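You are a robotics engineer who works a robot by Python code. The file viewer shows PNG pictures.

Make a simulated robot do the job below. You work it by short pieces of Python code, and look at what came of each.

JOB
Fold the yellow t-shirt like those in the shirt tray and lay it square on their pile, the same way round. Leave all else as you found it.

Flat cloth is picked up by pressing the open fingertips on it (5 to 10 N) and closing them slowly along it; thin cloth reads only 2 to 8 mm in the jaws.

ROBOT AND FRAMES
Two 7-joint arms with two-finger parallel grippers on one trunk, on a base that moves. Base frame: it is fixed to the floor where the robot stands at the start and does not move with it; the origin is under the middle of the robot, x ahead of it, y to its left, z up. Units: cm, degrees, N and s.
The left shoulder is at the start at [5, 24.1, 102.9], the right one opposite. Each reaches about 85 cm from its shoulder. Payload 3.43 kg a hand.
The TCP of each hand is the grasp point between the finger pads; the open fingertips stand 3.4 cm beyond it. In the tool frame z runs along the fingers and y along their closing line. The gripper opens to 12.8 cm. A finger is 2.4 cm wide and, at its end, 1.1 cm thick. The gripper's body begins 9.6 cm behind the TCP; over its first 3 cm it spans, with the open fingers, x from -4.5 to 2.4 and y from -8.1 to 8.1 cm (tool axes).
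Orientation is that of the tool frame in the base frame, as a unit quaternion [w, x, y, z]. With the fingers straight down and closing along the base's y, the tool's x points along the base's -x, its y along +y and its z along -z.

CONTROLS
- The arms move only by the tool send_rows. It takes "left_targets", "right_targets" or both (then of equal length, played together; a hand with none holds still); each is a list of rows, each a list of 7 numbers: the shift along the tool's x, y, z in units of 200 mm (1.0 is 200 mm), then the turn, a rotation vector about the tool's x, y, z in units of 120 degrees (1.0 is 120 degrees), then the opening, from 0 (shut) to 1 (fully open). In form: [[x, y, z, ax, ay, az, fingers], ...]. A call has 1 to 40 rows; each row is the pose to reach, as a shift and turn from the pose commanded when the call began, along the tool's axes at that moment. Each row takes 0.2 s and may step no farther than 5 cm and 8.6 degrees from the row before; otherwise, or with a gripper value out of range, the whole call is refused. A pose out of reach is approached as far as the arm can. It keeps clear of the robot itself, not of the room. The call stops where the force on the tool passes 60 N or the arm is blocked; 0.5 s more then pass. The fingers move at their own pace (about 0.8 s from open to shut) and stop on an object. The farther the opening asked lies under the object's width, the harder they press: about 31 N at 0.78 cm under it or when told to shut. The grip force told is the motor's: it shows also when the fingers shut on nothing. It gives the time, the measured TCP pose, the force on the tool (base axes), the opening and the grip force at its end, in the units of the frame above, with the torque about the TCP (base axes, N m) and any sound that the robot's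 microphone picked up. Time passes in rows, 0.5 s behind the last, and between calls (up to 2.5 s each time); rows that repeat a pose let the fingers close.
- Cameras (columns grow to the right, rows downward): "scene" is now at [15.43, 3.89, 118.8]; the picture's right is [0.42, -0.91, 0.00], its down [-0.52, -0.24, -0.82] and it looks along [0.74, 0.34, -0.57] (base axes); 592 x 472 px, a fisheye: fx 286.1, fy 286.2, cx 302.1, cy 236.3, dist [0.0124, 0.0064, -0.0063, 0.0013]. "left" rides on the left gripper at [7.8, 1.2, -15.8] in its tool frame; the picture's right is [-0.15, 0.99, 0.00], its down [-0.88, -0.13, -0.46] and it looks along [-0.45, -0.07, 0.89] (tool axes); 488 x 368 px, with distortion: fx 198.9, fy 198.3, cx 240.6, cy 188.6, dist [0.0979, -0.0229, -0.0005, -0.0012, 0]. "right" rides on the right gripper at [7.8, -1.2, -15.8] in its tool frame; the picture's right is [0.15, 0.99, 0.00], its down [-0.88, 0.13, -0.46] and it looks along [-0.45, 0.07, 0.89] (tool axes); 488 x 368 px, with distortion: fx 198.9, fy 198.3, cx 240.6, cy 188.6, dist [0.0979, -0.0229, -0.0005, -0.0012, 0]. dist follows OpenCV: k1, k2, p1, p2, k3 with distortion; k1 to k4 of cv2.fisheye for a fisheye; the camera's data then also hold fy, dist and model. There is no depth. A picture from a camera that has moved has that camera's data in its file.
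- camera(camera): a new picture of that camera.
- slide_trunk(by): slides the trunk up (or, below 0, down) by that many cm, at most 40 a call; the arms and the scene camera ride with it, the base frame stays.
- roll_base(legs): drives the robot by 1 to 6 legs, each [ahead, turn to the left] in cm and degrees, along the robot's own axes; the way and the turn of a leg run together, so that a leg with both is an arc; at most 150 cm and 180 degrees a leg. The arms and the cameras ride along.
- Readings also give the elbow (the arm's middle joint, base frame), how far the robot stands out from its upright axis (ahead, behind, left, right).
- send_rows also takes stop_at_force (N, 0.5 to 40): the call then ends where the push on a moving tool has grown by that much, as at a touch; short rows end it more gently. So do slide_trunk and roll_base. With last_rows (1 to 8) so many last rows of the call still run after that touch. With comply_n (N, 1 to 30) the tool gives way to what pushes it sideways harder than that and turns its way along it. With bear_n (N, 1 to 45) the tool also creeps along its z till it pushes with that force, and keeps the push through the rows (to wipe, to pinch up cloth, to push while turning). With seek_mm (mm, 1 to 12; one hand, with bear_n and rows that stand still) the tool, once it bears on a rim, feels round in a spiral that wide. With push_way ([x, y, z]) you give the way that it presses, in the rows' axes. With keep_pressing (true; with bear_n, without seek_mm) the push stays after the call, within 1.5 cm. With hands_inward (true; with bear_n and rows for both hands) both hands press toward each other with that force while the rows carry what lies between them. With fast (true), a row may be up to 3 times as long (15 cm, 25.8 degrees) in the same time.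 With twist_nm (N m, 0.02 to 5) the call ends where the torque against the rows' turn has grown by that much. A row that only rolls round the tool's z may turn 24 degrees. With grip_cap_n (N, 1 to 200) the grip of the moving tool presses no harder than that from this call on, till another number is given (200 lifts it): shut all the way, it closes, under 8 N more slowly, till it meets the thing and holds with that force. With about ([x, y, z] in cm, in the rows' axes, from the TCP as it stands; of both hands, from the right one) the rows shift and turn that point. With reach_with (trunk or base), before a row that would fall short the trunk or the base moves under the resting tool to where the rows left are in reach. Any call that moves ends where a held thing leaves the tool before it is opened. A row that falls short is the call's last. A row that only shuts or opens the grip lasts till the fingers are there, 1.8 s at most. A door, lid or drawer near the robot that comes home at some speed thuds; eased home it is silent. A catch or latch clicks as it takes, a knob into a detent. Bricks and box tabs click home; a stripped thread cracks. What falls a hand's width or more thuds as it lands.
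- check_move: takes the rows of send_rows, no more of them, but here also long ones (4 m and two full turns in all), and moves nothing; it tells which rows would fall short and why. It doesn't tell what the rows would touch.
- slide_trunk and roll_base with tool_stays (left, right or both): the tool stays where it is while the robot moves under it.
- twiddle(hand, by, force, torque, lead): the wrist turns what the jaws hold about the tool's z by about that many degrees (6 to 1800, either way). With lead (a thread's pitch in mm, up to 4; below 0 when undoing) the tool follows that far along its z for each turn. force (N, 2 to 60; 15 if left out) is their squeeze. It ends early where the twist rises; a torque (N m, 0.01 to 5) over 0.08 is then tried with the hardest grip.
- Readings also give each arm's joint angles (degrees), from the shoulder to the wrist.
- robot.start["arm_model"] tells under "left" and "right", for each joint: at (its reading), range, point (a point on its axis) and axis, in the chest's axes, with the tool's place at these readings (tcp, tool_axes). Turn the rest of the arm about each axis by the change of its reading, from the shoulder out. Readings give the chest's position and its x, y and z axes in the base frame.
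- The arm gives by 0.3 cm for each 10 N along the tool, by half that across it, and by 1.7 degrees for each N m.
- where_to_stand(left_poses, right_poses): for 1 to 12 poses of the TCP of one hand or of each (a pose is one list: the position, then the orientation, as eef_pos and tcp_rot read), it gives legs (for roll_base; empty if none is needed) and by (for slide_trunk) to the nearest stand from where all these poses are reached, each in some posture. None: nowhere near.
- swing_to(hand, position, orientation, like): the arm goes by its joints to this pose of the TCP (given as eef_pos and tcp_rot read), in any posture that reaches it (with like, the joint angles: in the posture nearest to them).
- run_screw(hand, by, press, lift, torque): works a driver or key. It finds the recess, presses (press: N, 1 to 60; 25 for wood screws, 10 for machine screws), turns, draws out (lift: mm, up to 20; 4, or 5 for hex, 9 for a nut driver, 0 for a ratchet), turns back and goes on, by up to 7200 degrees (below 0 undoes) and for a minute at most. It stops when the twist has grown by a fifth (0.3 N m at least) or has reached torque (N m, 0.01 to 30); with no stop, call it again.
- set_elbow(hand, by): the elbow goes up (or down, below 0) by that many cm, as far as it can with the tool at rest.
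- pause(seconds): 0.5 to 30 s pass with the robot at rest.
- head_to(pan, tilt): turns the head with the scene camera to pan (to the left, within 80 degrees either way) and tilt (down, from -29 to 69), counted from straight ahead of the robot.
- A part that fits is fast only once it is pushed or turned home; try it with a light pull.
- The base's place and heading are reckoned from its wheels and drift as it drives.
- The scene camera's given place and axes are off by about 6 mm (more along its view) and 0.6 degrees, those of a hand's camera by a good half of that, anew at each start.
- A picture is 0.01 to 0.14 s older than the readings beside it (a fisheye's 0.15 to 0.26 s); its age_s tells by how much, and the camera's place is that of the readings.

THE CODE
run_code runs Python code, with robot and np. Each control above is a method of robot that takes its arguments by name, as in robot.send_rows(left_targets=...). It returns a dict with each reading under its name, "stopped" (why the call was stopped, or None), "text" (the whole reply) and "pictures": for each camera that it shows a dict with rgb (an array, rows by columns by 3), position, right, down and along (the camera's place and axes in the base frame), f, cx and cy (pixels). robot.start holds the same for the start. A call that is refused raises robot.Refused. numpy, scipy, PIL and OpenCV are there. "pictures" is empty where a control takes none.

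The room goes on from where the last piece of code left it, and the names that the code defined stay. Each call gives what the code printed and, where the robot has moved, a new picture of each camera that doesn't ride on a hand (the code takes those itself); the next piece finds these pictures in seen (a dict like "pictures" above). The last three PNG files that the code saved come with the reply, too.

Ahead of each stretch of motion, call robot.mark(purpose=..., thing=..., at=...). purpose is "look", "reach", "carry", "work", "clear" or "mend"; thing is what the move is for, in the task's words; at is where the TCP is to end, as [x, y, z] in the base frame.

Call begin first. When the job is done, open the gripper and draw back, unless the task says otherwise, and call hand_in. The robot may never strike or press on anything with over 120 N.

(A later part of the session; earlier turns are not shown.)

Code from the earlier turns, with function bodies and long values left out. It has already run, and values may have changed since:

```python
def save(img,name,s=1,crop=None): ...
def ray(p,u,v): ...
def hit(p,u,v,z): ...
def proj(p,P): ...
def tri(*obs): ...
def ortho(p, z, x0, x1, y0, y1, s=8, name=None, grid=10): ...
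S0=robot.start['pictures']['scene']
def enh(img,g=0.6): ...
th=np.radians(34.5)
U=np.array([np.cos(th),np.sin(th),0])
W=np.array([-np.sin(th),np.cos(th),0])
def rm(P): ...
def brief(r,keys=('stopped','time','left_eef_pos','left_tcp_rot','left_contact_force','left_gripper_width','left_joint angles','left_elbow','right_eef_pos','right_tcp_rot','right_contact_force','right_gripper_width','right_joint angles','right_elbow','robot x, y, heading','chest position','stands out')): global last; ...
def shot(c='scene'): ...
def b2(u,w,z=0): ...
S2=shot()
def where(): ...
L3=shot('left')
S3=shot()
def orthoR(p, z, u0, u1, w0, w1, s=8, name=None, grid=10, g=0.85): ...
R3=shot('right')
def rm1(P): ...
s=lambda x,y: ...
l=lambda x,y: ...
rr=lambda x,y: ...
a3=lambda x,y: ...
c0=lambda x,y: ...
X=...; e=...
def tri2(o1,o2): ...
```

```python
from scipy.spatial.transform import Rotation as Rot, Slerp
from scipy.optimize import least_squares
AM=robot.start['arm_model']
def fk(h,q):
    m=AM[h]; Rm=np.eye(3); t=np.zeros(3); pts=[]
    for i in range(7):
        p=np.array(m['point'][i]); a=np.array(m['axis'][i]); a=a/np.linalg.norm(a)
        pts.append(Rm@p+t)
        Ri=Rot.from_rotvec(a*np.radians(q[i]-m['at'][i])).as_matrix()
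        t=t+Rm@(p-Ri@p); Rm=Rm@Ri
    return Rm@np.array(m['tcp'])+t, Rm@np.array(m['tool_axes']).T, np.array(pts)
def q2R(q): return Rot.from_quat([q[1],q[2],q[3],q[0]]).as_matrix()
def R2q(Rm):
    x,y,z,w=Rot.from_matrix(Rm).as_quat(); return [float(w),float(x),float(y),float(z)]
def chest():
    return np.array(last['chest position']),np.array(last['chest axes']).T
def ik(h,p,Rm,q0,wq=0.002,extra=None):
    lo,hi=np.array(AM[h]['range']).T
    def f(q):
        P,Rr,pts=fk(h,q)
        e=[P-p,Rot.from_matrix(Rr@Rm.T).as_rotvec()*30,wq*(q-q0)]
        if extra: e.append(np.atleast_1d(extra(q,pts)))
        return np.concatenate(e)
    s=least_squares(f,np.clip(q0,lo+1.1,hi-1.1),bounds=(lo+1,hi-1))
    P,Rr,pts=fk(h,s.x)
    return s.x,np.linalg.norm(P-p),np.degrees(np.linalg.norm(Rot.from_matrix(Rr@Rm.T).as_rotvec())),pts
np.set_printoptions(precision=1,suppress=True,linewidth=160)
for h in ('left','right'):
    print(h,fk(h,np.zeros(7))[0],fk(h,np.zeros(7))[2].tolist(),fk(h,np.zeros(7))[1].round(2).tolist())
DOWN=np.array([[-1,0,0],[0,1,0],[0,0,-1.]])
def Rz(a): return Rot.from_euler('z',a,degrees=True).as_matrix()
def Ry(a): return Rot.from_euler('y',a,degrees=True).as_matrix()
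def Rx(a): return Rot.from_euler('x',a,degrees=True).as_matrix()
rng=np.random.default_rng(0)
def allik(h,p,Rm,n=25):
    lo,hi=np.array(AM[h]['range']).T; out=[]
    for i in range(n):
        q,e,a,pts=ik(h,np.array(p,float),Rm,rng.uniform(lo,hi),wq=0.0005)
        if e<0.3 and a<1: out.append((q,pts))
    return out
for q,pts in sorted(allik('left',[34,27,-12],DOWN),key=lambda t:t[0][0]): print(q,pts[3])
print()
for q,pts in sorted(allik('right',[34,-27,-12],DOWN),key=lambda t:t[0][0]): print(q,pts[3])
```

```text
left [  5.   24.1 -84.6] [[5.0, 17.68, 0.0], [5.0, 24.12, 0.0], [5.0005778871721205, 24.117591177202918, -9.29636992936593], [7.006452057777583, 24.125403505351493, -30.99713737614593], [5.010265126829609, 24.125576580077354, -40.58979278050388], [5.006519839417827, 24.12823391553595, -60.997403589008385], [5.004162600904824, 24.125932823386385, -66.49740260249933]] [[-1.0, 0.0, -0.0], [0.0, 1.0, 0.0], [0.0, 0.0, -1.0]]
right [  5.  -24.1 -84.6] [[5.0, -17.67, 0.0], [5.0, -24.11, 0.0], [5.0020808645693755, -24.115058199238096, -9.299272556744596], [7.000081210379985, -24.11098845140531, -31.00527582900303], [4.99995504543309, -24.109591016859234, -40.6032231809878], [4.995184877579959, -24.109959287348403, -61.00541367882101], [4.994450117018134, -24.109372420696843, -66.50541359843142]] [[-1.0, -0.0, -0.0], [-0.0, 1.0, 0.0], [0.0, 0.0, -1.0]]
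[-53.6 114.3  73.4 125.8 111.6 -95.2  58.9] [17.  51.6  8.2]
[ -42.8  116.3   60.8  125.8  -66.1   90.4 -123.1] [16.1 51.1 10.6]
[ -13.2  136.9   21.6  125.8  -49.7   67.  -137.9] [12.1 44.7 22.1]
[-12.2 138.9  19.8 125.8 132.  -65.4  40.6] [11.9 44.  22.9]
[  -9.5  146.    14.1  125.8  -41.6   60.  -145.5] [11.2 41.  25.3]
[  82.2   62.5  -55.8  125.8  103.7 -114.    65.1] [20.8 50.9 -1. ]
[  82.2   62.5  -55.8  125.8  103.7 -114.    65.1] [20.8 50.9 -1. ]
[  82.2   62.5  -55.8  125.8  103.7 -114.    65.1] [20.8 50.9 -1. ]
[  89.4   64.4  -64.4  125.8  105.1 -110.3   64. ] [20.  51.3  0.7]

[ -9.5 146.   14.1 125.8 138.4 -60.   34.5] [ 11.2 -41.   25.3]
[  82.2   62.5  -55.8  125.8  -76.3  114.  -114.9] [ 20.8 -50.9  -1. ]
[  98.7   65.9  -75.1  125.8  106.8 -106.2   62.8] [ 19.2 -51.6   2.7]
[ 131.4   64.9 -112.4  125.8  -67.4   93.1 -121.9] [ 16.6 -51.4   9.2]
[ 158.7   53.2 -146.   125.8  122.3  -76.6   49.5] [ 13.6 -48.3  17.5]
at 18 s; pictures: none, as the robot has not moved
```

```python
robot.mark(purpose='mend',thing='way round the table (a tub on the floor blocks this side)',at=b2(50,-125,108))
r=robot.roll_base(legs=[[-58,-20]]); brief(r); print(where())
for q in ([15,3,-35,135,0,0,0],[25,3,-38,128,0,0,0],[35,3,-40,122,0,0,0]):
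  for j5,j6 in ((0,112),(0,-112),(160,112),(160,-112),(-160,112),(-160,-112),(-20,112),(20,112),(-20,-112),(20,-112)):
    q=np.array(q,float);q[4]=j5;q[5]=j6
    P,Rr,pts=fk('left',q)
    if Rr[2,2]<-0.5: print(q,P,'z',Rr[:,2].round(2).tolist(),'x',Rr[:,0].round(2).tolist(),'elbow',pts[3],'wrist',pts[5])
```

```text
stopped None; time 21.5; left_eef_pos [112.01, -72.07, 107.61]; left_tcp_rot [0.001, -0.135, 0.991, 0.001]; left_contact_force [0.3, 0.1, 0.0]; left_gripper_width 12.82; left_joint angles [-18.7, 127.1, 38.5, 120.1, 127.4, -84.4, 46.8]; left_elbow [85.87, -57.94, 133.42]; right_eef_pos [129.83, -102.61, 107.66]; right_tcp_rot [0.002, -0.134, 0.991, 0.0]; right_contact_force [0.0, -0.6, 0.4]; right_gripper_width 12.78; right_joint angles [95.5, 19.1, -66.5, 91.7, -83.4, 115.0, -104.8]; right_elbow [128.2, -129.74, 118.68]; robot x, y, heading [86.12, -107.61, 15.4]; chest position [86.02, -107.63, 114.84]; stands out [48.0, 28.0, 55.5, 39.3]; 
(np.float64(10.0), np.float64(-137.5), -19.1)
[  15.    3.  -35.  135.    0. -112.    0.] [ 40.6   6.5 -25.6] z [0.55, -0.18, -0.82] x [-0.63, 0.55, -0.55] elbow [ 14.6  24.6 -29.5] wrist [27.6 10.6 -6.3]
[ 15.   3. -35. 135. 160. 112.   0.] [ 43.6  13.1 -23.4] z [0.68, 0.1, -0.73] x [0.69, -0.43, 0.58] elbow [ 14.6  24.6 -29.5] wrist [27.6 10.6 -6.3]
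[  15.    3.  -35.  135. -160.  112.    0.] [ 35.5   0.8 -26.2] z [0.34, -0.41, -0.85] x [0.55, -0.64, 0.53] elbow [ 14.6  24.6 -29.5] wrist [27.6 10.6 -6.3]
[  15.    3.  -35.  135.  -20. -112.    0.] [ 43.6  13.1 -23.4] z [0.68, 0.1, -0.73] x [-0.69, 0.43, -0.58] elbow [ 14.6  24.6 -29.5] wrist [27.6 10.6 -6.3]
[  15.    3.  -35.  135.   20. -112.    0.] [ 35.5   0.8 -26.3] z [0.34, -0.41, -0.85] x [-0.55, 0.64, -0.53] elbow [ 14.6  24.6 -29.5] wrist [27.6 10.6 -6.3]
[  25.    3.  -38.  128.    0. -112.    0.] [ 44.8   5.5 -23.2] z [0.61, -0.12, -0.79] x [-0.58, 0.61, -0.54] elbow [ 19.5  24.5 -27.4] wrist [30.5  8.3 -4.6]
[ 25.   3. -38. 128. 160. 112.   0.] [ 47.8  11.9 -20.2] z [0.73, 0.15, -0.66] x [0.63, -0.5, 0.59] elbow [ 19.5  24.5 -27.4] wrist [30.5  8.3 -4.6]
[  25.    3.  -38.  128. -160.  112.    0.] [ 39.7   0.1 -24.7] z [0.39, -0.35, -0.85] x [0.5, -0.7, 0.52] elbow [ 19.5  24.5 -27.4] wrist [30.5  8.3 -4.6]
[  25.    3.  -38.  128.  -20. -112.    0.] [ 47.8  11.9 -20.2] z [0.73, 0.15, -0.66] x [-0.63, 0.5, -0.59] elbow [ 19.5  24.5 -27.4] wrist [30.5  8.3 -4.6]
[  25.    3.  -38.  128.   20. -112.    0.] [ 39.7   0.1 -24.7] z [0.39, -0.35, -0.85] x [-0.5, 0.7, -0.52] elbow [ 19.5  24.5 -27.4] wrist [30.5  8.3 -4.6]
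[  35.    3.  -40.  122.    0. -112.    0.] [ 49.    5.3 -19.3] z [0.68, -0.06, -0.73] x [-0.54, 0.64, -0.55] elbow [ 24.1  24.5 -24.5] wrist [33.1  6.7 -2. ]
[ 35.   3. -40. 122. 160. 112.   0.] [ 51.7  11.4 -15.7] z [0.79, 0.2, -0.58] x [0.58, -0.54, 0.61] elbow [ 24.1  24.5 -24.5] wrist [33.1  6.7 -2. ]
[  35.    3.  -40.  122. -160.  112.    0.] [ 44.2  -0.  -21.7] z [0.47, -0.29, -0.83] x [0.45, -0.73, 0.51] elbow [ 24.1  24.5 -24.5] wrist [33.1  6.7 -2. ]
[  35.    3.  -40.  122.  -20. -112.    0.] [ 51.7  11.4 -15.7] z [0.79, 0.2, -0.58] x [-0.58, 0.54, -0.61] elbow [ 24.1  24.5 -24.5] wrist [33.1  6.7 -2. ]
[  35.    3.  -40.  122.   20. -112.    0.] [ 44.2  -0.  -21.7] z [0.47, -0.29, -0.83] x [-0.45, 0.73, -0.51] elbow [ 24.1  24.5 -24.5] wrist [33.1  6.7 -2. ]
at 22 s; pictures: scene
```

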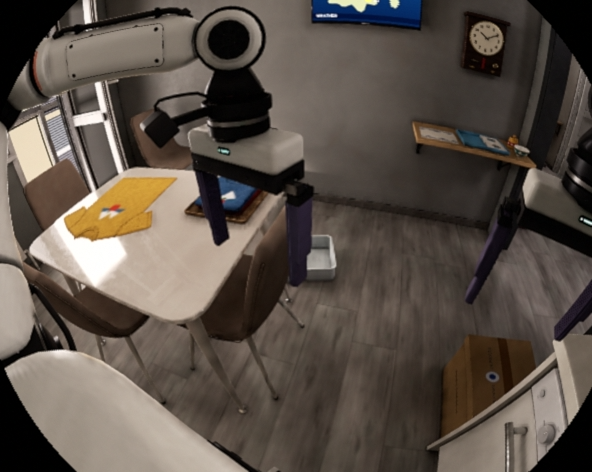

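```python
def pose(h): return np.array(last[h+'_eef_pos'],float), q2R(last[h+'_tcp_rot'])
def torow(p0,R0,p,Rm,g):
    return [*(R0.T@(np.asarray(p)-p0)/20),*(np.degrees(Rot.from_matrix(R0.T@Rm).as_rotvec())/120),float(np.clip(g,0,1))]
def c2b(p,Rm):
    c,A=chest(); return c+A@np.asarray(p,float),A@Rm
def lin(p0,R0,g0,p1,R1,g1,n):
    sl=Slerp([0,1],Rot.from_matrix([R0,R1])); out=[]
    for i in range(1,n+1):
        t=i/n; t=0.5*t+0.5*(3*t*t-2*t**3)
        out.append((p0+(p1-p0)*t,sl(t).as_matrix(),g0+(g1-g0)*t))
    return out
def mk(h,path,start=None):
    p0,R0=start or pose(h); return [[float(v) for v in torow(p0,R0,*w)] for w in path]
p0,R0=pose('right'); p1,R1=c2b([33,-27,-7],DOWN)
rows=mk('right',lin(p0,R0,1,p1,R1,1,7))
print(robot.check_move(right_targets=rows)['text'])
qt=np.array([13,3,-35,135,20,-112,0.]); P,Rr,pts=fk('left',qt); pl,Rl=c2b(P,Rr); print(P,pl)
robot.mark(purpose='mend',thing='tuck the arms for the narrow way to the yellow t-shirt',at=pl.round(1).tolist())
r=robot.send_rows(right_targets=rows); brief(r)
try:
    r=robot.swing_to(hand='left',position=pl.tolist(),orientation=R2q(Rl),like=qt.tolist()); brief(r)
except robot.Refused as e: print('refused',e)
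```

```text
every row is in reach
[ 34.6   0.8 -27.3] [119.1 -97.6  87.5]
stopped None; time 23.4; left_eef_pos [112.01, -72.06, 107.59]; left_tcp_rot [0.0, -0.135, 0.991, 0.0]; left_contact_force [0.6, -0.2, 0.3]; left_gripper_width 12.82; left_joint angles [-18.7, 127.1, 38.5, 120.1, 127.4, -84.4, 46.8]; left_elbow [85.44, -57.69, 132.39]; right_eef_pos [124.95, -124.61, 108.36]; right_tcp_rot [-0.001, -0.134, 0.991, 0.001]; right_contact_force [-0.2, 0.5, 0.9]; right_gripper_width 12.78; right_joint angles [114.4, 64.2, -81.7, 122.2, -63.6, 108.9, -116.7]; right_elbow [117.99, -151.75, 121.21]; robot x, y, heading [86.08, -107.63, 15.4]; chest position [86.01, -107.61, 114.83]; stands out [39.3, 28.0, 55.5, 57.5]; 
>> ["right joints allow a turn about the tool's z of: [300.0, -50.0]"]
refused it found no way there; nothing moved
at 23 s; pictures: scene
```

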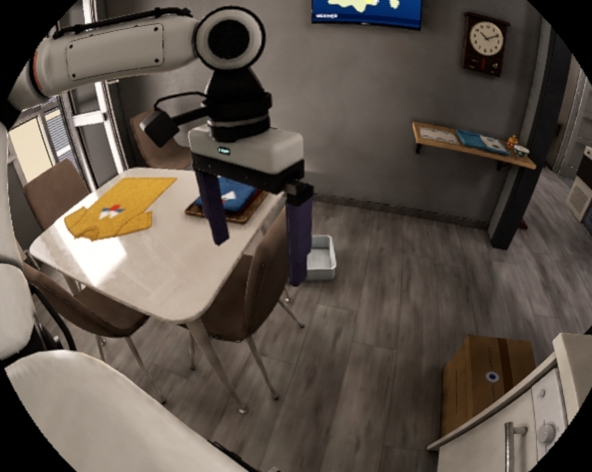

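```python
q0=np.array(last['left_joint angles'])
for t in np.linspace(0,1,7):
    P,Rr,pts=fk('left',q0+(qt-q0)*t); print(round(t,2),P,pts[3],pts[5])
p0,R0=pose('left')
print(robot.check_move(left_targets=mk('left',lin(p0,R0,1,pl,Rl,1,10)))['text'])
```

```text
0.0 [34.5 27.3 -7.1] [12.8 48.1 18.2] [34.5 27.3 16.5]
0.17 [ 34.5  36.  -13.2] [ 9.  53.6  8.9] [33.6 36.4 10.3]
0.33 [ 33.2  38.6 -21.9] [ 6.7 55.1 -2.1] [32.4 40.   1.7]
0.5 [ 32.5  34.6 -30. ] [  6.4  52.3 -13.1] [31.7 37.4 -6.6]
0.67 [ 33.1  25.3 -34.8] [  7.9  45.5 -22.3] [ 31.3  30.  -11.7]
0.83 [ 34.3  13.1 -34.1] [ 10.7  35.9 -28.2] [ 30.3  20.  -11.8]
1.0 [ 34.6   0.8 -27.3] [ 13.6  24.6 -29.8] [27.3 10.6 -7.1]
left hand would fall short: row 9, 10 (row 9: joint 1, 2 at its end (1 is at the shoulder); short by 2.6 cm and 4.0 degrees; another posture of the arm reaches the last pose; with reach_with the robot looks for a place from which the rows are in reach)
at 23 s; pictures: scene
```

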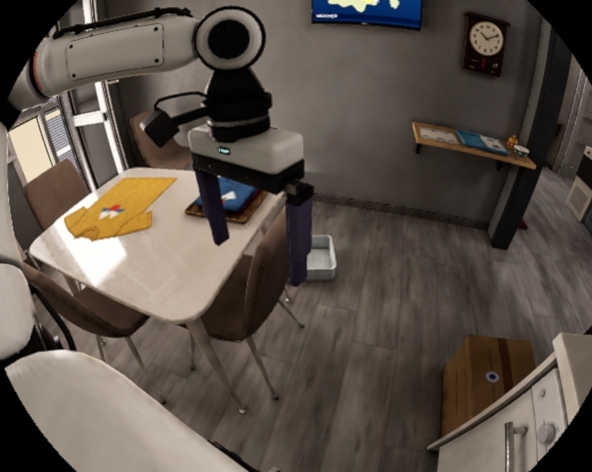

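```python
best=[]
for i in range(6000):
    q=np.array([rng.uniform(5,35),rng.uniform(2,5),rng.uniform(-45,-10),rng.uniform(120,138),rng.uniform(0,90),rng.uniform(-112,-70),rng.uniform(0,46)])
    P,Rr,pts=fk('left',q)
    if P[2]<-28 or P[0]>36 or P[1]<-6 or pts[5][0]<26 or pts[3][0]>19: continue
    Pa=fk('left',q0)[0]; dev=0;sink=0
    for t in (0.3,0.45,0.6,0.75,0.85):
        Q=fk('left',q0+(q-q0)*t)[0]; s_=np.clip((Q-Pa)@(P-Pa)/((P-Pa)@(P-Pa)),0,1)
        dev=max(dev,np.linalg.norm(Q-Pa-s_*(P-Pa))); sink=max(sink,min(P[2],Pa[2])-Q[2])
    best.append((dev/20+sink/5,dev,sink,q,P,pts[3],pts[5],Rr[:,2]))
best.sort(key=lambda t:t[0])
for b in best[:8]: print(*[np.round(x,1) for x in b])
```

```text
1.7 17.6 4.0 [   7.4    3.8  -12.4  128.3   54.3 -111.5   18.8] [ 32.2   2.7 -27.6] [ 11.   25.8 -30.4] [ 32.8  19.3 -10.8] [-0.  -0.7 -0.7]
1.7 16.6 4.3 [   6.5    4.8  -11.   120.8   70.  -101.4    4.3] [ 32.2  -0.4 -25.8] [ 10.4  26.4 -30.5] [ 35.1  20.1 -14.4] [-0.1 -0.9 -0.5]
1.7 17.1 4.2 [   5.8    3.8  -13.1  123.8   68.5 -110.7   20.2] [ 28.1   0.2 -26.8] [ 10.1  25.7 -30.6] [ 33.8  18.9 -13.5] [-0.2 -0.8 -0.6]
1.7 14.6 5.0 [  13.2    4.5  -10.3  120.5   83.5 -110.3    4.7] [ 29.1   0.3 -20.8] [ 14.   26.2 -29.7] [ 36.7  20.3 -10.9] [-0.3 -0.8 -0.4]
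1.8 16.6 4.6 [   8.3    4.9  -12.3  124.6   67.9 -105.9   23.1] [ 31.1   0.1 -24.9] [ 11.4  26.3 -30.3] [ 34.2  19.6 -12. ] [-0.1 -0.8 -0.5]
1.8 16.5 4.7 [   8.7    4.2  -11.6  121.    70.4 -102.6   15.5] [ 32.4  -0.8 -24.6] [ 11.6  26.  -30.3] [ 35.5  19.6 -13.2] [-0.1 -0.9 -0.5]
1.8 17.5 4.6 [   8.4    4.6  -13.7  127.6   56.7 -105.9   17.6] [ 33.3   1.  -26.2] [ 11.4  26.1 -30.3] [ 33.1  18.9 -10.8] [ 0.  -0.8 -0.7]
1.8 15.8 5.1 [  14.5    4.9  -12.7  127.3   67.9 -110.7   31.8] [ 31.8   0.9 -22.2] [ 14.6  26.4 -29.5] [34.3 19.4 -7.8] [-0.1 -0.8 -0.6]
at 23 s; pictures: none, as the robot has not moved
```

```python
Pa=fk('left',q0)[0]
def pathq(q):
    P=fk('left',q)[0];dev=0;sink=0
    for t in (0.2,0.3,0.45,0.6,0.75,0.85):
        Q=fk('left',q0+(q-q0)*t)[0]; s_=np.clip((Q-Pa)@(P-Pa)/((P-Pa)@(P-Pa)),0,1)
        dev=max(dev,np.linalg.norm(Q-Pa-s_*(P-Pa))); sink=max(sink,min(P[2],Pa[2])-Q[2])
    return dev,sink
from scipy.optimize import minimize
def cost(q):
    P,Rr,pts=fk('left',q); dev,sink=pathq(q)
    return np.hypot(pts[5][0],pts[5][1]+27)+3*max(0,dev-18.5)+6*max(0,sink-4.3)+3*max(0,-29-P[2])+2*max(0,P[0]-38)+2*max(0,27-pts[5][0])+max(0,-10-P[1])
s_=minimize(cost,[7,4,-20,128,54,-110,18],bounds=[(-5,40),(2,5),(-60,0),(100,138),(-60,120),(-112,-40),(-30,90)],method='Powell')
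qt=s_.x; P,Rr,pts=fk('left',qt); print(qt,P,pts[3],pts[5],Rr[:,2].round(2).tolist(),pathq(qt),s_.fun)
for t in np.linspace(0,1,7):
    P_,_,pts=fk('left',q0+(qt-q0)*t); print(round(t,2),P_,pts[3],pts[5])
```

```text
[   5.3    4.6  -18.2  128.9   54.  -111.    90. ] [ 29.    0.8 -29. ] [  9.8  26.  -30.6] [ 31.5  17.  -12. ] [-0.11, -0.68, -0.72] (np.float64(18.483252655901506), np.float64(4.299999929805729)) 54.09048661501807
0.0 [34.5 27.3 -7.1] [12.8 48.1 18.2] [34.5 27.3 16.5]
0.17 [ 34.   34.  -12.2] [ 9.2 53.5  9.1] [33.8 36.4 11.3]
0.33 [ 32.4  35.9 -19.7] [ 6.6 55.1 -1.7] [32.7 41.   3.3]
0.5 [ 30.8  32.2 -27.2] [  5.5  52.6 -12.5] [32.  40.4 -5.1]
0.67 [ 30.   23.9 -32.3] [  6.   46.2 -21.8] [ 32.   35.1 -11.6]
0.83 [ 29.6  12.7 -33.1] [  7.6  37.  -28.2] [ 32.1  26.5 -14.1]
1.0 [ 29.    0.8 -29. ] [  9.8  26.  -30.6] [ 31.5  17.  -12. ]
at 23 s; pictures: none, as the robot has not moved
```

```python
qt[6]=30
P,Rr,pts=fk('left',qt); print('cam',P+Rr@np.array([7.8,1.2,-15.8]),'y',Rr[:,1].round(2).tolist())
pl,Rl=c2b(P,Rr)
robot.mark(purpose='mend',thing='tuck the left arm for the narrow way to the yellow t-shirt',at=pl.round(1).tolist())
try:
    r=robot.swing_to(hand='left',position=pl.tolist(),orientation=R2q(Rl),like=qt.tolist()); brief(r)
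except robot.Refused as e: print('refused',e)
```

```text
cam [ 23.6  14.6 -19.3] y [0.28, 0.68, -0.68]
refused it found no way there; nothing moved
at 23 s; pictures: scene
```

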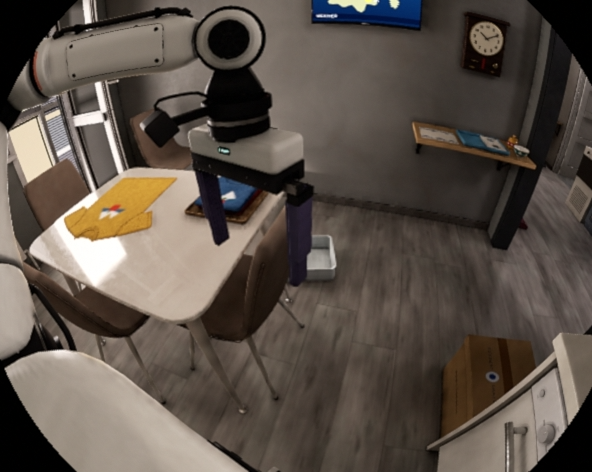

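```python
cands=[]
for j1,j2 in ((15,6),(22,4),(15,10),(28,4),(25,9),(35,4)):
    def cost2(x):
        q=np.array([j1,j2,*x,35]);P,Rr,pts=fk('left',q); dev,sink=pathq(q)
        return np.hypot(pts[5][0],pts[5][1]+27)+3*max(0,dev-18)+6*max(0,sink-4)+3*max(0,-29-P[2])+2*max(0,P[0]-40)+2*max(0,29-pts[5][0])+max(0,-10-P[1])+2*max(0,30-P[0])
    s_=minimize(cost2,[-20,125,54,-105],bounds=[(-60,0),(90,136),(-60,120),(-110,-40)],method='Powell')
    q=np.array([j1,j2,*s_.x,35]);P,Rr,pts=fk('left',q); print(q,P,pts[3],pts[5],np.round(pathq(q),1),round(s_.fun,1)); cands.append(q)
```

```text
[  15.     6.   -13.5  125.4   54.  -110.    35. ] [ 36.3   3.3 -25.7] [ 14.9  26.9 -29.3] [35.1 19.3 -8.4] [17.2  4. ] 58.1
[  22.     4.   -28.8  110.5   68.7 -110.    35. ] [ 30.   -4.2 -27.5] [ 18.2  25.3 -28.1] [ 38.8  10.9 -11.5] [18.4  4.5] 58.1
[  15.    10.   -24.9  125.    57.2 -106.    35. ] [ 31.8  -0.  -27.9] [ 14.7  28.7 -29.2] [ 33.8  15.3 -10.1] [18.  4.] 54.1
[  28.     4.   -38.7  109.2   63.  -110.    35. ] [ 30.   -5.5 -29. ] [ 20.9  25.  -26.6] [ 37.8   6.4 -10.1] [19.3  4.4] 56.4
[  25.     9.   -36.4  118.3   61.3 -108.9   35. ] [ 30.   -2.8 -28.4] [ 19.5  27.8 -27.2] [35.3  9.8 -9.1] [18.4  4. ] 52.1
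[  35.     4.   -45.9  106.4   64.7 -110.    35. ] [ 30.   -6.1 -28.9] [ 23.9  24.8 -24.6] [37.8  3.4 -8.7] [18.9  4. ] 51.1
at 23 s; pictures: none, as the robot has not moved
```

```python
for i in (1,3,0,5,4):
    qt=cands[i]; P,Rr,pts=fk('left',qt); pl,Rl=c2b(P,Rr)
    robot.mark(purpose='mend',thing='tuck the left arm for the narrow way to the yellow t-shirt',at=pl.round(1).tolist())
    try:
        r=robot.swing_to(hand='left',position=pl.tolist(),orientation=R2q(Rl),like=qt.tolist()); print(i); brief(r); break
    except robot.Refused as e: print(i,'refused',e)
```

```text
1 refused it found no way there; nothing moved
3 refused it found no way there; nothing moved
0 refused it found no way there; nothing moved
5 refused it found no way there; nothing moved
4 refused it found no way there; nothing moved
at 23 s; pictures: scene
```

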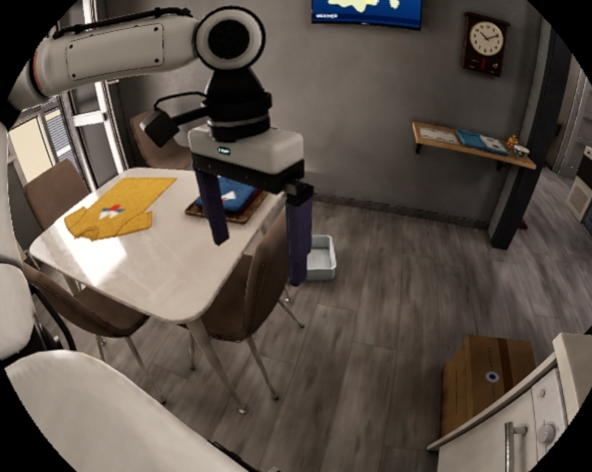

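```python
robot.mark(purpose='reach',thing='yellow t-shirt (drive round by the balcony door)',at=b2(-24,-5,108))
r=robot.head_to(pan=-5,tilt=35)
r=robot.roll_base(legs=[[0,113.5],[70,0]]); brief(r); print(where())
S4=shot(); save(enh(S4['rgb'],0.8),'a.png',2)
```

```text
stopped None; time 33.5; left_eef_pos [-1.39, -40.53, 107.79]; left_tcp_rot [0.0, 0.897, -0.441, -0.001]; left_contact_force [0.0, -0.9, 0.1]; left_gripper_width 12.82; left_joint angles [-18.7, 127.1, 38.5, 120.1, 127.4, -84.4, 46.8]; left_elbow [-4.79, -70.28, 132.88]; right_eef_pos [42.42, -8.83, 108.47]; right_tcp_rot [0.002, 0.897, -0.442, 0.001]; right_contact_force [0.8, -0.2, -1.0]; right_gripper_width 12.78; right_joint angles [114.3, 63.9, -81.7, 122.0, -63.6, 109.0, -116.6]; right_elbow [70.25, -4.8, 121.43]; robot x, y, heading [41.36, -51.35, 127.1]; chest position [41.34, -51.21, 114.89]; stands out [39.3, 28.0, 55.4, 57.4]; 
(np.float64(5.0), np.float64(-65.7), 92.6)
at 34 s; pictures: scene, a.png
```

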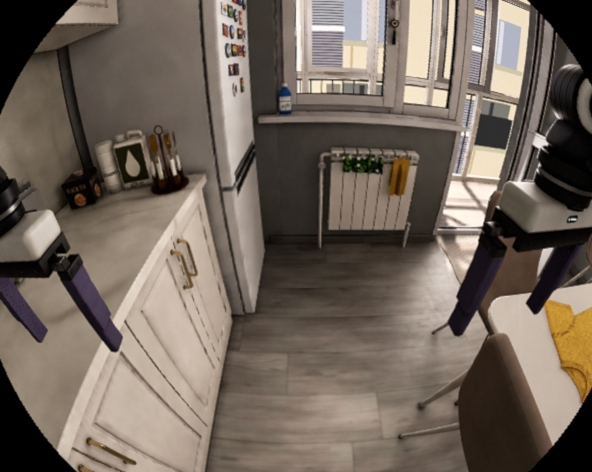

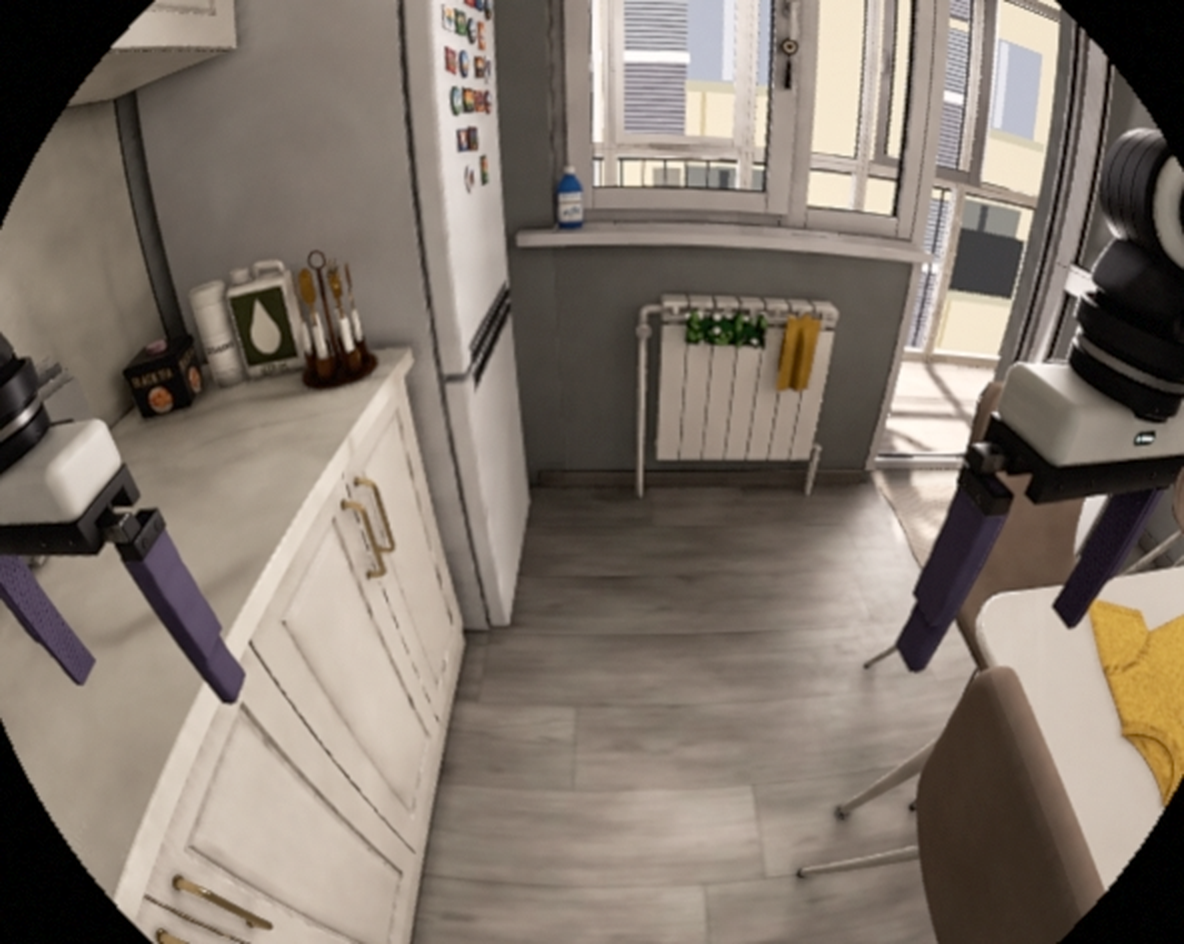

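```python
for n,(x,y) in dict(fridge=(510,625),fridge2=(530,495),pipe=(640,496),pipe2=(808,494),wall=(700,486),jamb=(872,484),chair=(866,666),near=(800,875),tleg=(841,813),rug=(915,565),cab=(465,640)).items():
    print(n,rm1(hit(S4,x/2,y/2,0)))
print(rm1(hit(S4,411/2,352/2,89)), rm1(hit(S4,330/2,385/2,89)))
o,d=ray(S4,930/2,258/2); print('sill',[rm1(o+d*(ww-o@W)/(d@W)) for ww in (110,120)])
```

```text
fridge [-19.4  59.8   0. ]
fridge2 [-17.7 123.5   0. ]
pipe [ 24.  121.6   0. ]
pipe2 [ 90.7 120.1   0. ]
wall [ 47.9 127.1   0. ]
jamb [122.1 125.5   0. ]
chair [83.5 37.4  0. ]
near [ 49.2 -19.1   0. ]
tleg [62.6 -5.4  0. ]
rug [119.1  76.8   0. ]
cab [-32.2  53.9   0. ]
[-29.7  52.8  89. ] [-42.1  39.7  89. ]
sill [array([112.1, 110. ,  98.7]), array([118.8, 120. ,  96.7])]
at 34 s; pictures: none, as the robot has not moved
```

```python
O=np.zeros(3)
def rm1(P): return np.array([(P-O)@U,(P-O)@W,P[2]]).round(1)
def rmx(P): P=np.asarray(P,float); return np.array([(P-O)@U,(P-O)@W,P[2]])
def b2(u,w,z=0): return (O+u*U+w*W+np.array([0,0,z])).round(2).tolist()
def where():
    x,y,h=last['robot x, y, heading']; p=rm1(np.array([x,y,0.])); return float(p[0]),float(p[1]),round(float((h-np.degrees(th)+180)%360-180),1)
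def refit(base_pts,room_pts):
    global O,U,W,th
    B=np.array(base_pts)[:,:2];A=np.array(room_pts,float)[:,:2]
    a=A-A.mean(0);b=B-B.mean(0)
    th=np.arctan2((a[:,0]*b[:,1]-a[:,1]*b[:,0]).sum(),(a*b).sum())
    U=np.array([np.cos(th),np.sin(th),0]);W=np.array([-np.sin(th),np.cos(th),0])
    O=np.array([*B.mean(0),0])-A.mean(0)[0]*U-A.mean(0)[1]*W
    print('th',np.degrees(th).round(1),'res',[(rm1(np.array(p))[:2]-q).round(1).tolist() for p,q in zip(base_pts,A)])
refit([hit(S4,x/2,y/2,0) for x,y in [(800,875),(841,813),(866,666),(872,484),(808,494)]],[(42.7,-19),(55.5,-5),(73,38),(108,130),(77,122)])
print(where())
for n,(x,y) in dict(fridge=(510,625),fridge2=(530,495),pipe=(640,496),pipe2=(808,494),wall=(700,486),cab=(465,640)).items():
    print(n,rm1(hit(S4,x/2,y/2,0)))
```

```text
th 31.5 res [[-0.1, -0.2], [-0.2, 0.2], [0.9, 1.0], [-0.2, -1.0], [-0.3, 0.0]]
(0.9, -68.1, 95.6)
fridge [-30.1  56.    0. ]
fridge2 [-31.7 119.6   0. ]
pipe [ 10.  119.9   0. ]
pipe2 [ 76.7 122.    0. ]
wall [ 33.6 126.7   0. ]
cab [-42.6  49.4   0. ]
at 34 s; pictures: none, as the robot has not moved
```

```python
r=robot.roll_base(legs=[[40,-12],[57,-31.6],[22,-3]]); brief(r); print(where())
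q0=np.array(last['left_joint angles'])
cands=[np.array([13,3,-35,135,20,-112,0.]),np.array([5.3,4.6,-18.2,128.9,54,-111,30])]+cands
for i in (0,1,3,5,2,7,6):
    qt=cands[i]; P,Rr,pts=fk('left',qt); pl,Rl=c2b(P,Rr)
    robot.mark(purpose='reach',thing='tuck the left arm for the narrow way to the yellow t-shirt',at=pl.round(1).tolist())
    try:
        r=robot.swing_to(hand='left',position=pl.tolist(),orientation=R2q(Rl),like=qt.tolist()); print(i); brief(r); break
    except robot.Refused as e: print(i,'refused',e)
S5=shot(); save(enh(S5['rgb'],0.8),'a.png',2)
```

```text
stopped None; time 40.5; left_eef_pos [-9.41, 98.32, 107.53]; left_tcp_rot [-0.001, -0.654, 0.757, 0.0]; left_contact_force [0.4, 0.1, 0.2]; left_gripper_width 12.82; left_joint angles [-18.7, 127.1, 38.5, 120.1, 127.4, -84.4, 46.8]; left_elbow [-33.35, 79.93, 132.99]; right_eef_pos [44.03, 88.93, 108.34]; right_tcp_rot [-0.002, -0.653, 0.757, -0.001]; right_contact_force [-0.3, 0.0, 0.6]; right_gripper_width 12.78; right_joint angles [114.3, 64.0, -81.7, 122.0, -63.7, 109.0, -116.6]; right_elbow [65.8, 71.37, 121.31]; robot x, y, heading [12.4, 60.21, 81.6]; chest position [12.56, 60.06, 114.7]; stands out [39.4, 28.0, 55.4, 57.4]; 
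(34.5, 42.1, 50.1)
0 refused it found no way there; nothing moved
1 refused it found no way there; nothing moved
3 refused it found no way there; nothing moved
5 refused it found no way there; nothing moved
2 refused it found no way there; nothing moved
7 refused it found no way there; nothing moved
6 refused it found no way there; nothing moved
at 40 s; pictures: scene, a.png
```

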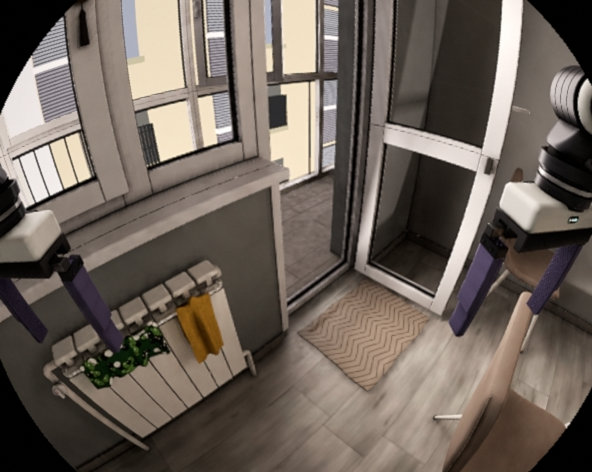

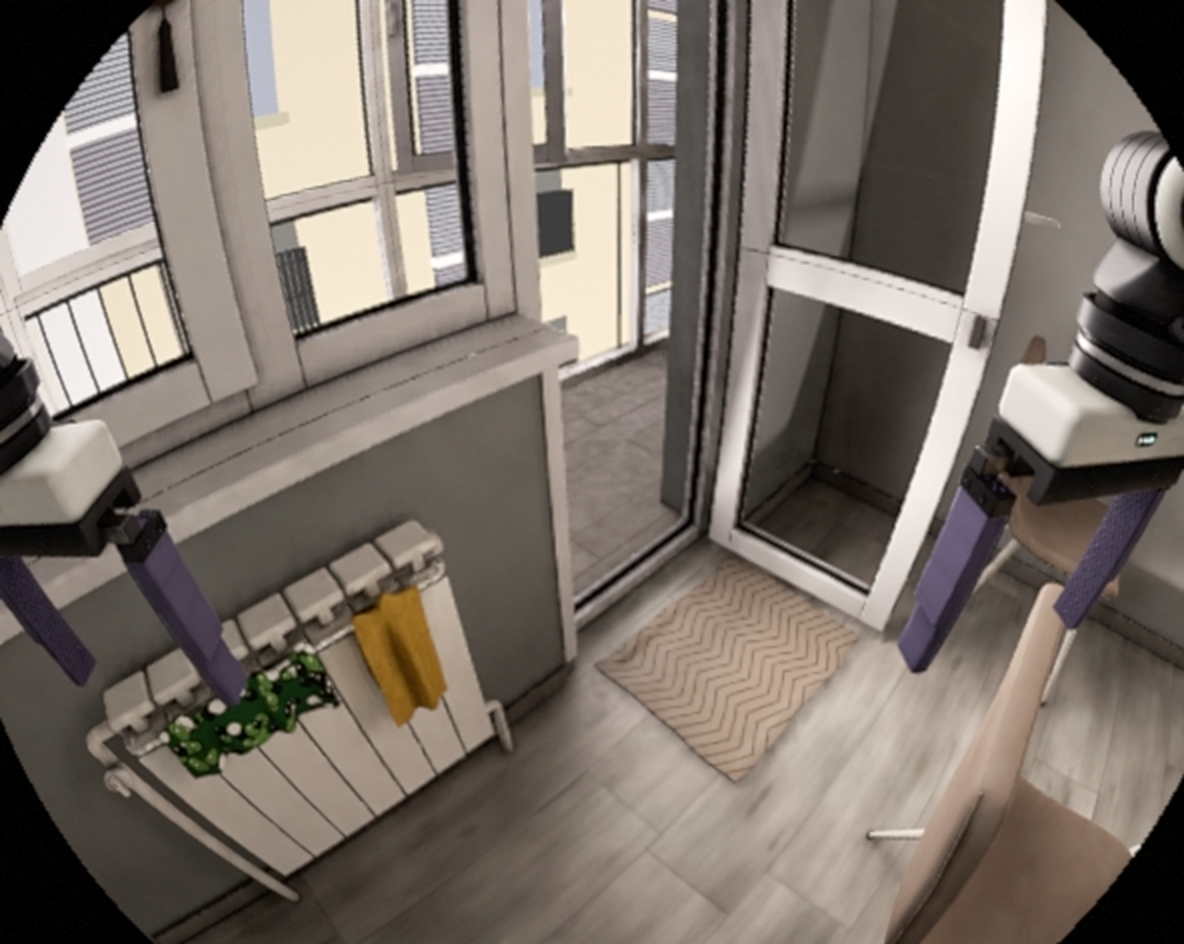

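```python
for n,(x,y) in dict(pipe=(297,897),pipe2=(508,749),jamb=(574,660),hinge=(708,540),door=(862,624),door2=(882,632),rug=(737,780),rug1=(597,665),rug2=(858,636),leg=(868,835),leg4=(1043,703),leg4b=(975,592)).items():
    print(n,rm1(hit(S5,x/2,y/2,0)))
for z in (85,86,87): print(z,rm1(hit(S5,1048/2,587/2,z)),rm1(hit(S5,985/2,795/2,z)))
print('seat',rm1(hit(S5,1132/2,855/2,46)))
o,d=ray(S5,978/2,330/2); print('pull',[rm1(o+d*(uu-(o-O)@U)/(d@U)) for uu in (170,175)])
o,d=ray(S5,1058/2,222/2); print('handle',[rm1(o+d*(uu-(o-O)@U)/(d@U)) for uu in (175,180,185)])
o,d=ray(S5,1025/2,215/2); print('edge',[rm1(o+d*(uu-(o-O)@U)/(d@U)) for uu in (170,175,180,185)])
o,d=ray(S5,578/2,350/2); print('sill',[rm1(o+d*(ww-(o-O)@W)/(d@W)) for ww in (115,120,125)])
R5=shot('right'); save(enh(R5['rgb'],0.8),'r.png',2)
save(enh(S5['rgb'],0.8),'a.png',4,(400,60,592,440))
```

```text
pipe [ 11.5 117.2   0. ]
pipe2 [ 75.9 118.3   0. ]
jamb [107.1 127.8   0. ]
hinge [173.9 132.3   0. ]
door [176.1  72.4   0. ]
door2 [177.5  65.6   0. ]
rug [109.   72.4   0. ]
rug1 [110.5 122.1   0. ]
rug2 [170.8  71.2   0. ]
leg [116.8  38.    0. ]
leg4 [185.7   7.8   0. ]
leg4b [217.5  44.3   0. ]
85 [114.2  41.3  85. ] [80.3 40.4 85. ]
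86 [112.7  41.6  86. ] [79.6 40.7 86. ]
87 [111.2  41.9  87. ] [78.8 41.  87. ]
seat [114.6  -5.1  46. ]
pull [array([170. ,  69.3,  97.7]), array([175. ,  69.9,  96.4])]
handle [array([175. ,  58.6, 124.2]), array([180. ,  58.7, 124. ]), array([185. ,  58.9, 123.7])]
edge [array([170. ,  65.2, 123.8]), array([175. ,  65.6, 123.5]), array([180. ,  66.1, 123.2]), array([185. ,  66.5, 122.9])]
sill [array([100.5, 115. ,  96.3]), array([105. , 120. ,  93.5]), array([109.5, 125. ,  90.7])]
at 40 s; pictures: r.png, a.png
```

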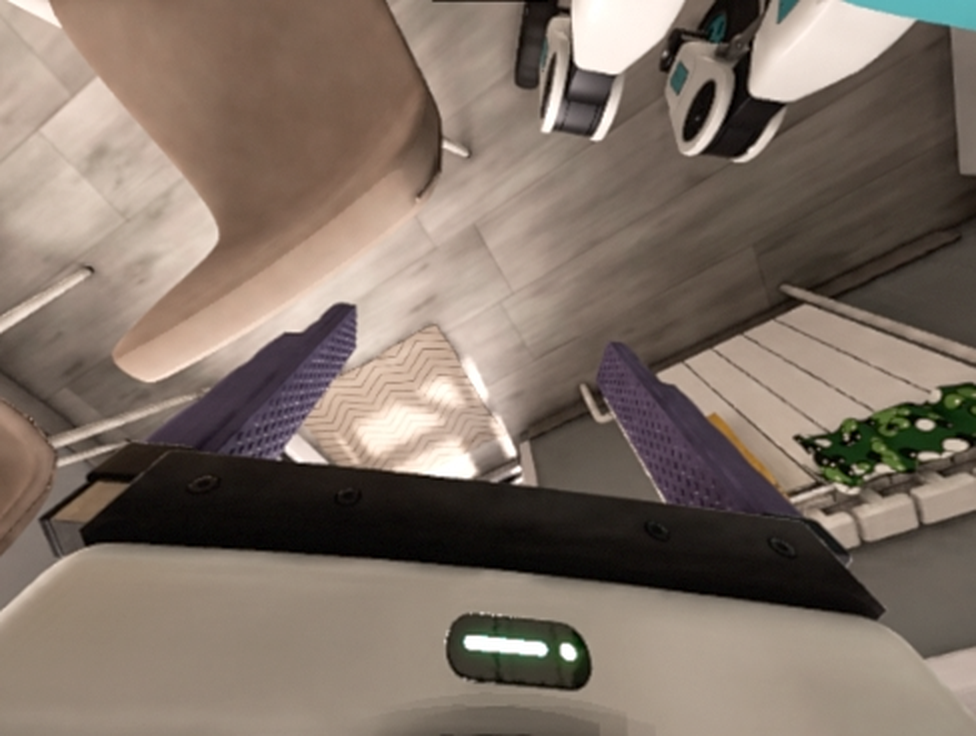

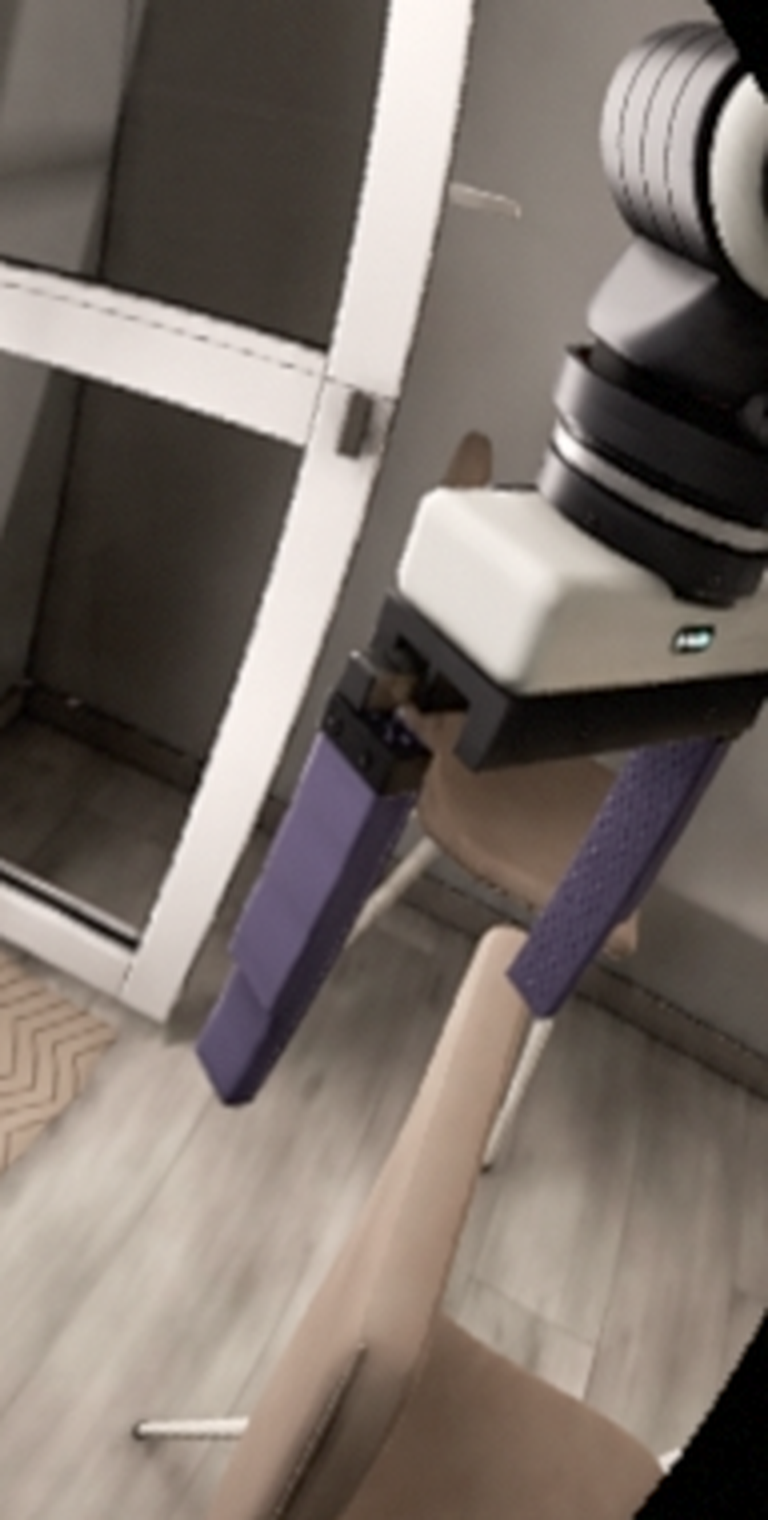

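```python
p0,R0=pose('left')
for j1 in (-30,0,20,40,60):
    for j2 in (-5,2,8,15):
        q=np.array([j1,j2,0,12,0,0,0.]);P,Rr,pts=fk('left',q); pl,Rl=c2b(P,Rr)
        try: t=robot.check_move(left_targets=[[float(v) for v in torow(p0,R0,pl,Rl,1)]])['text']
        except robot.Refused as e: t=str(e)
        print(j1,j2,pts[3],t[:260])
```

```text
-30 -5 [ -8.7  21.4 -27.7] left hand would fall short: row 1 (row 1: joint 4 at its end (1 is at the shoulder); short by 80.7 cm and 16.0 degrees; no clear posture reaches the last pose from here; it does with the base 10.0 cm ahead and 0.0 to the left and the trunk moved by -15.0; with
-30 2 [ -8.8  25.2 -27.8] left hand would fall short: row 1 (row 1: joint 4 at its end (1 is at the shoulder); short by 80.3 cm and 15.0 degrees; another posture of the arm reaches the last pose; with reach_with the robot looks for a place from which the rows are in reach)
-30 8 [ -8.6  28.4 -27.6] left hand would fall short: row 1 (row 1: joint 4 at its end (1 is at the shoulder); short by 79.7 cm and 17.0 degrees; another posture of the arm reaches the last pose; with reach_with the robot looks for a place from which the rows are in reach)
-30 15 [ -8.2  32.1 -26.9] left hand would fall short: row 1 (row 1: joint 4 at its end (1 is at the shoulder); short by 78.8 cm and 19.0 degrees; another posture of the arm reaches the last pose; with reach_with the robot looks for a place from which the rows are in reach)
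0 -5 [  7.   21.4 -30.9] left hand would fall short: row 1 (row 1: joint 1, 2 at its end (1 is at the shoulder); short by 46.0 cm and 7.0 degrees; no clear posture reaches the last pose from here; it does with the base -20.0 cm ahead and 0.0 to the left and the trunk moved by -15.0; w
0 2 [  7.   25.2 -31. ] left hand would fall short: row 1 (row 1: joint 1, 2 at its end (1 is at the shoulder); short by 44.0 cm and 7.0 degrees; no clear posture reaches the last pose from here; it does with the base -10.0 cm ahead and 0.0 to the left and the trunk moved by -15.0; w
0 8 [  7.   28.4 -30.7] left hand would fall short: row 1 (row 1: joint 1 at its end (1 is at the shoulder); short by 42.4 cm and 8.0 degrees; another posture of the arm reaches the last pose; with reach_with the robot looks for a place from which the rows are in reach)
0 15 [  7.   32.1 -29.9] left hand would fall short: row 1 (row 1: joint 1 at its end (1 is at the shoulder); short by 39.9 cm and 10.0 degrees; another posture of the arm reaches the last pose; with reach_with the robot looks for a place from which the rows are in reach)
20 -5 [ 17.4  21.4 -28.3] left hand would fall short: row 1 (row 1: joint 1, 2 at its end (1 is at the shoulder); short by 36.9 cm and 17.0 degrees; another posture of the arm reaches the last pose; with reach_with the robot looks for a place from which the rows are in reach)
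20 2 [ 17.5  25.2 -28.4] left hand would fall short: row 1 (row 1: joint 1, 2 at its end (1 is at the shoulder); short by 34.8 cm and 16.0 degrees; another posture of the arm reaches the last pose; with reach_with the robot looks for a place from which the rows are in reach)
20 8 [ 17.4  28.4 -28.2] left hand would fall short: row 1 (row 1: joint 1, 2 at its end (1 is at the shoulder); short by 32.9 cm and 16.0 degrees; another posture of the arm reaches the last pose; with reach_with the robot looks for a place from which the rows are in reach)
20 15 [ 17.1  32.1 -27.4] left hand would fall short: row 1 (row 1: joint 1 at its end (1 is at the shoulder); short by 31.0 cm and 16.0 degrees; another posture of the arm reaches the last pose; with reach_with the robot looks for a place from which the rows are in reach)
40 -5 [ 26.4  21.4 -22.4] left hand would fall short: row 1 (row 1: joint 1, 2 at its end (1 is at the shoulder); short by 28.0 cm and 24.0 degrees; another posture of the arm reaches the last pose; with reach_with the robot looks for a place from which the rows are in reach)
40 2 [ 26.4  25.2 -22.4] left hand would fall short: row 1 (row 1: joint 1, 2 at its end (1 is at the shoulder); short by 25.5 cm and 22.0 degrees; another posture of the arm reaches the last pose; with reach_with the robot looks for a place from which the rows are in reach)
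40 8 [ 26.3  28.4 -22.2] left hand would fall short: row 1 (row 1: joint 1, 2 at its end (1 is at the shoulder); short by 23.5 cm and 21.0 degrees; another posture of the arm reaches the last pose; with reach_with the robot looks for a place from which the rows are in reach)
40 15 [ 25.8  32.1 -21.6] left hand would fall short: row 1 (row 1: joint 1, 2 at its end (1 is at the shoulder); short by 21.3 cm and 19.0 degrees; another posture of the arm reaches the last pose; with reach_with the robot looks for a place from which the rows are in reach)
60 -5 [ 32.7  21.4 -13.7] left hand would fall short: row 1 (row 1: joint 1, 2 at its end (1 is at the shoulder); short by 20.3 cm and 26.0 degrees; another posture of the arm reaches the last pose; with reach_with the robot looks for a place from which the rows are in reach)
60 2 [ 32.8  25.2 -13.8] left hand would fall short: row 1 (row 1: joint 1, 2 at its end (1 is at the shoulder); short by 17.2 cm and 23.0 degrees; another posture of the arm reaches the last pose; with reach_with the robot looks for a place from which the rows are in reach)
60 8 [ 32.6  28.4 -13.6] left hand would fall short: row 1 (row 1: joint 1, 2 at its end (1 is at the shoulder); short by 15.1 cm and 20.0 degrees; another posture of the arm reaches the last pose; with reach_with the robot looks for a place from which the rows are in reach)
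60 15 [ 31.9  32.1 -13.2] left hand would fall short: row 1 (row 1: joint 1, 2 at its end (1 is at the shoulder); short by 12.6 cm and 17.0 degrees; another posture of the arm reaches the last pose; with reach_with the robot looks for a place from which the rows are in reach)
at 40 s; pictures: scene
```

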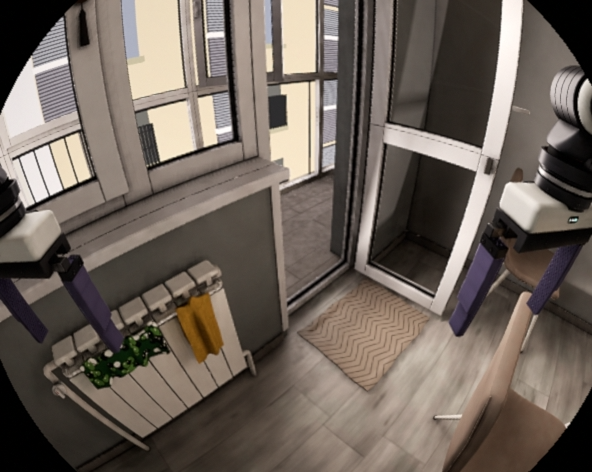

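```python
qt=np.array([15,3,-35,132,25,-110,10.])
def swingq(h,q):
    P,Rr,pts=fk(h,q); pl,Rl=c2b(P,Rr)
    try:
        r=robot.swing_to(hand=h,position=pl.tolist(),orientation=R2q(Rl),like=[float(x) for x in q]); brief(r); return True
    except robot.Refused as e: print('refused',q,e); return False
P,Rr,pts=fk('left',qt); print(P,pts[3],pts[5]); 
robot.mark(purpose='reach',thing='tuck the left arm for the narrow way to the yellow t-shirt',at=c2b(P,Rr)[0].round(1).tolist())
q0=np.array(last['left_joint angles'])
ok=False
for t in (0.6,0.5,0.4):
    qm=q0+(qt-q0)*t; print(fk('left',qm)[0],fk('left',qm)[2][3])
    if swingq('left',qm): ok=True;break
if ok: swingq('left',qt)
```

```text
[ 34.8  -0.8 -27.3] [ 14.6  24.6 -29.5] [28.7 10.1 -7.3]
[ 33.3  28.9 -33.2] [  7.5  48.6 -18.9]
refused [  1.5  52.6  -5.6 127.2  66.  -99.8  24.7] it found no way there; nothing moved
[ 33.1  34.1 -29.7] [  6.6  52.3 -13.1]
stopped None; time 43.1; left_eef_pos [-16.46, 97.75, 85.03]; left_tcp_rot [0.069, -0.614, 0.785, -0.046]; left_contact_force [0.3, -0.2, 0.4]; left_gripper_width 12.82; left_joint angles [-2.3, 65.7, 1.4, 126.1, 76.2, -96.3, 28.5]; left_elbow [-38.29, 74.61, 102.23]; right_eef_pos [44.03, 88.95, 108.36]; right_tcp_rot [-0.002, -0.653, 0.757, -0.001]; right_contact_force [0.0, -0.9, -0.4]; right_gripper_width 12.78; right_joint angles [114.2, 64.0, -81.8, 122.1, -63.8, 108.9, -116.7]; right_elbow [66.1, 71.37, 121.64]; robot x, y, heading [12.58, 60.22, 81.5]; chest position [12.58, 60.22, 114.85]; stands out [37.7, 28.0, 59.7, 57.5]; 
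stopped None; time 45.3; left_eef_pos [18.5, 94.65, 87.56]; left_tcp_rot [0.276, -0.326, 0.904, 0.007]; left_contact_force [-0.3, 0.2, -0.7]; left_gripper_width 12.82; left_joint angles [31.9, 21.0, -50.4, 131.9, 40.5, -96.3, 31.5]; left_elbow [-17.41, 86.79, 90.64]; right_eef_pos [44.03, 88.95, 108.36]; right_tcp_rot [-0.002, -0.653, 0.757, -0.001]; right_contact_force [-0.8, -0.6, 0.6]; right_gripper_width 12.78; right_joint angles [114.2, 64.0, -81.7, 122.1, -63.7, 109.0, -116.7]; right_elbow [65.94, 71.2, 121.32]; robot x, y, heading [12.58, 60.22, 81.5]; chest position [12.56, 60.19, 114.71]; stands out [41.8, 28.0, 40.6, 57.4];
at 45 s; pictures: scene
```

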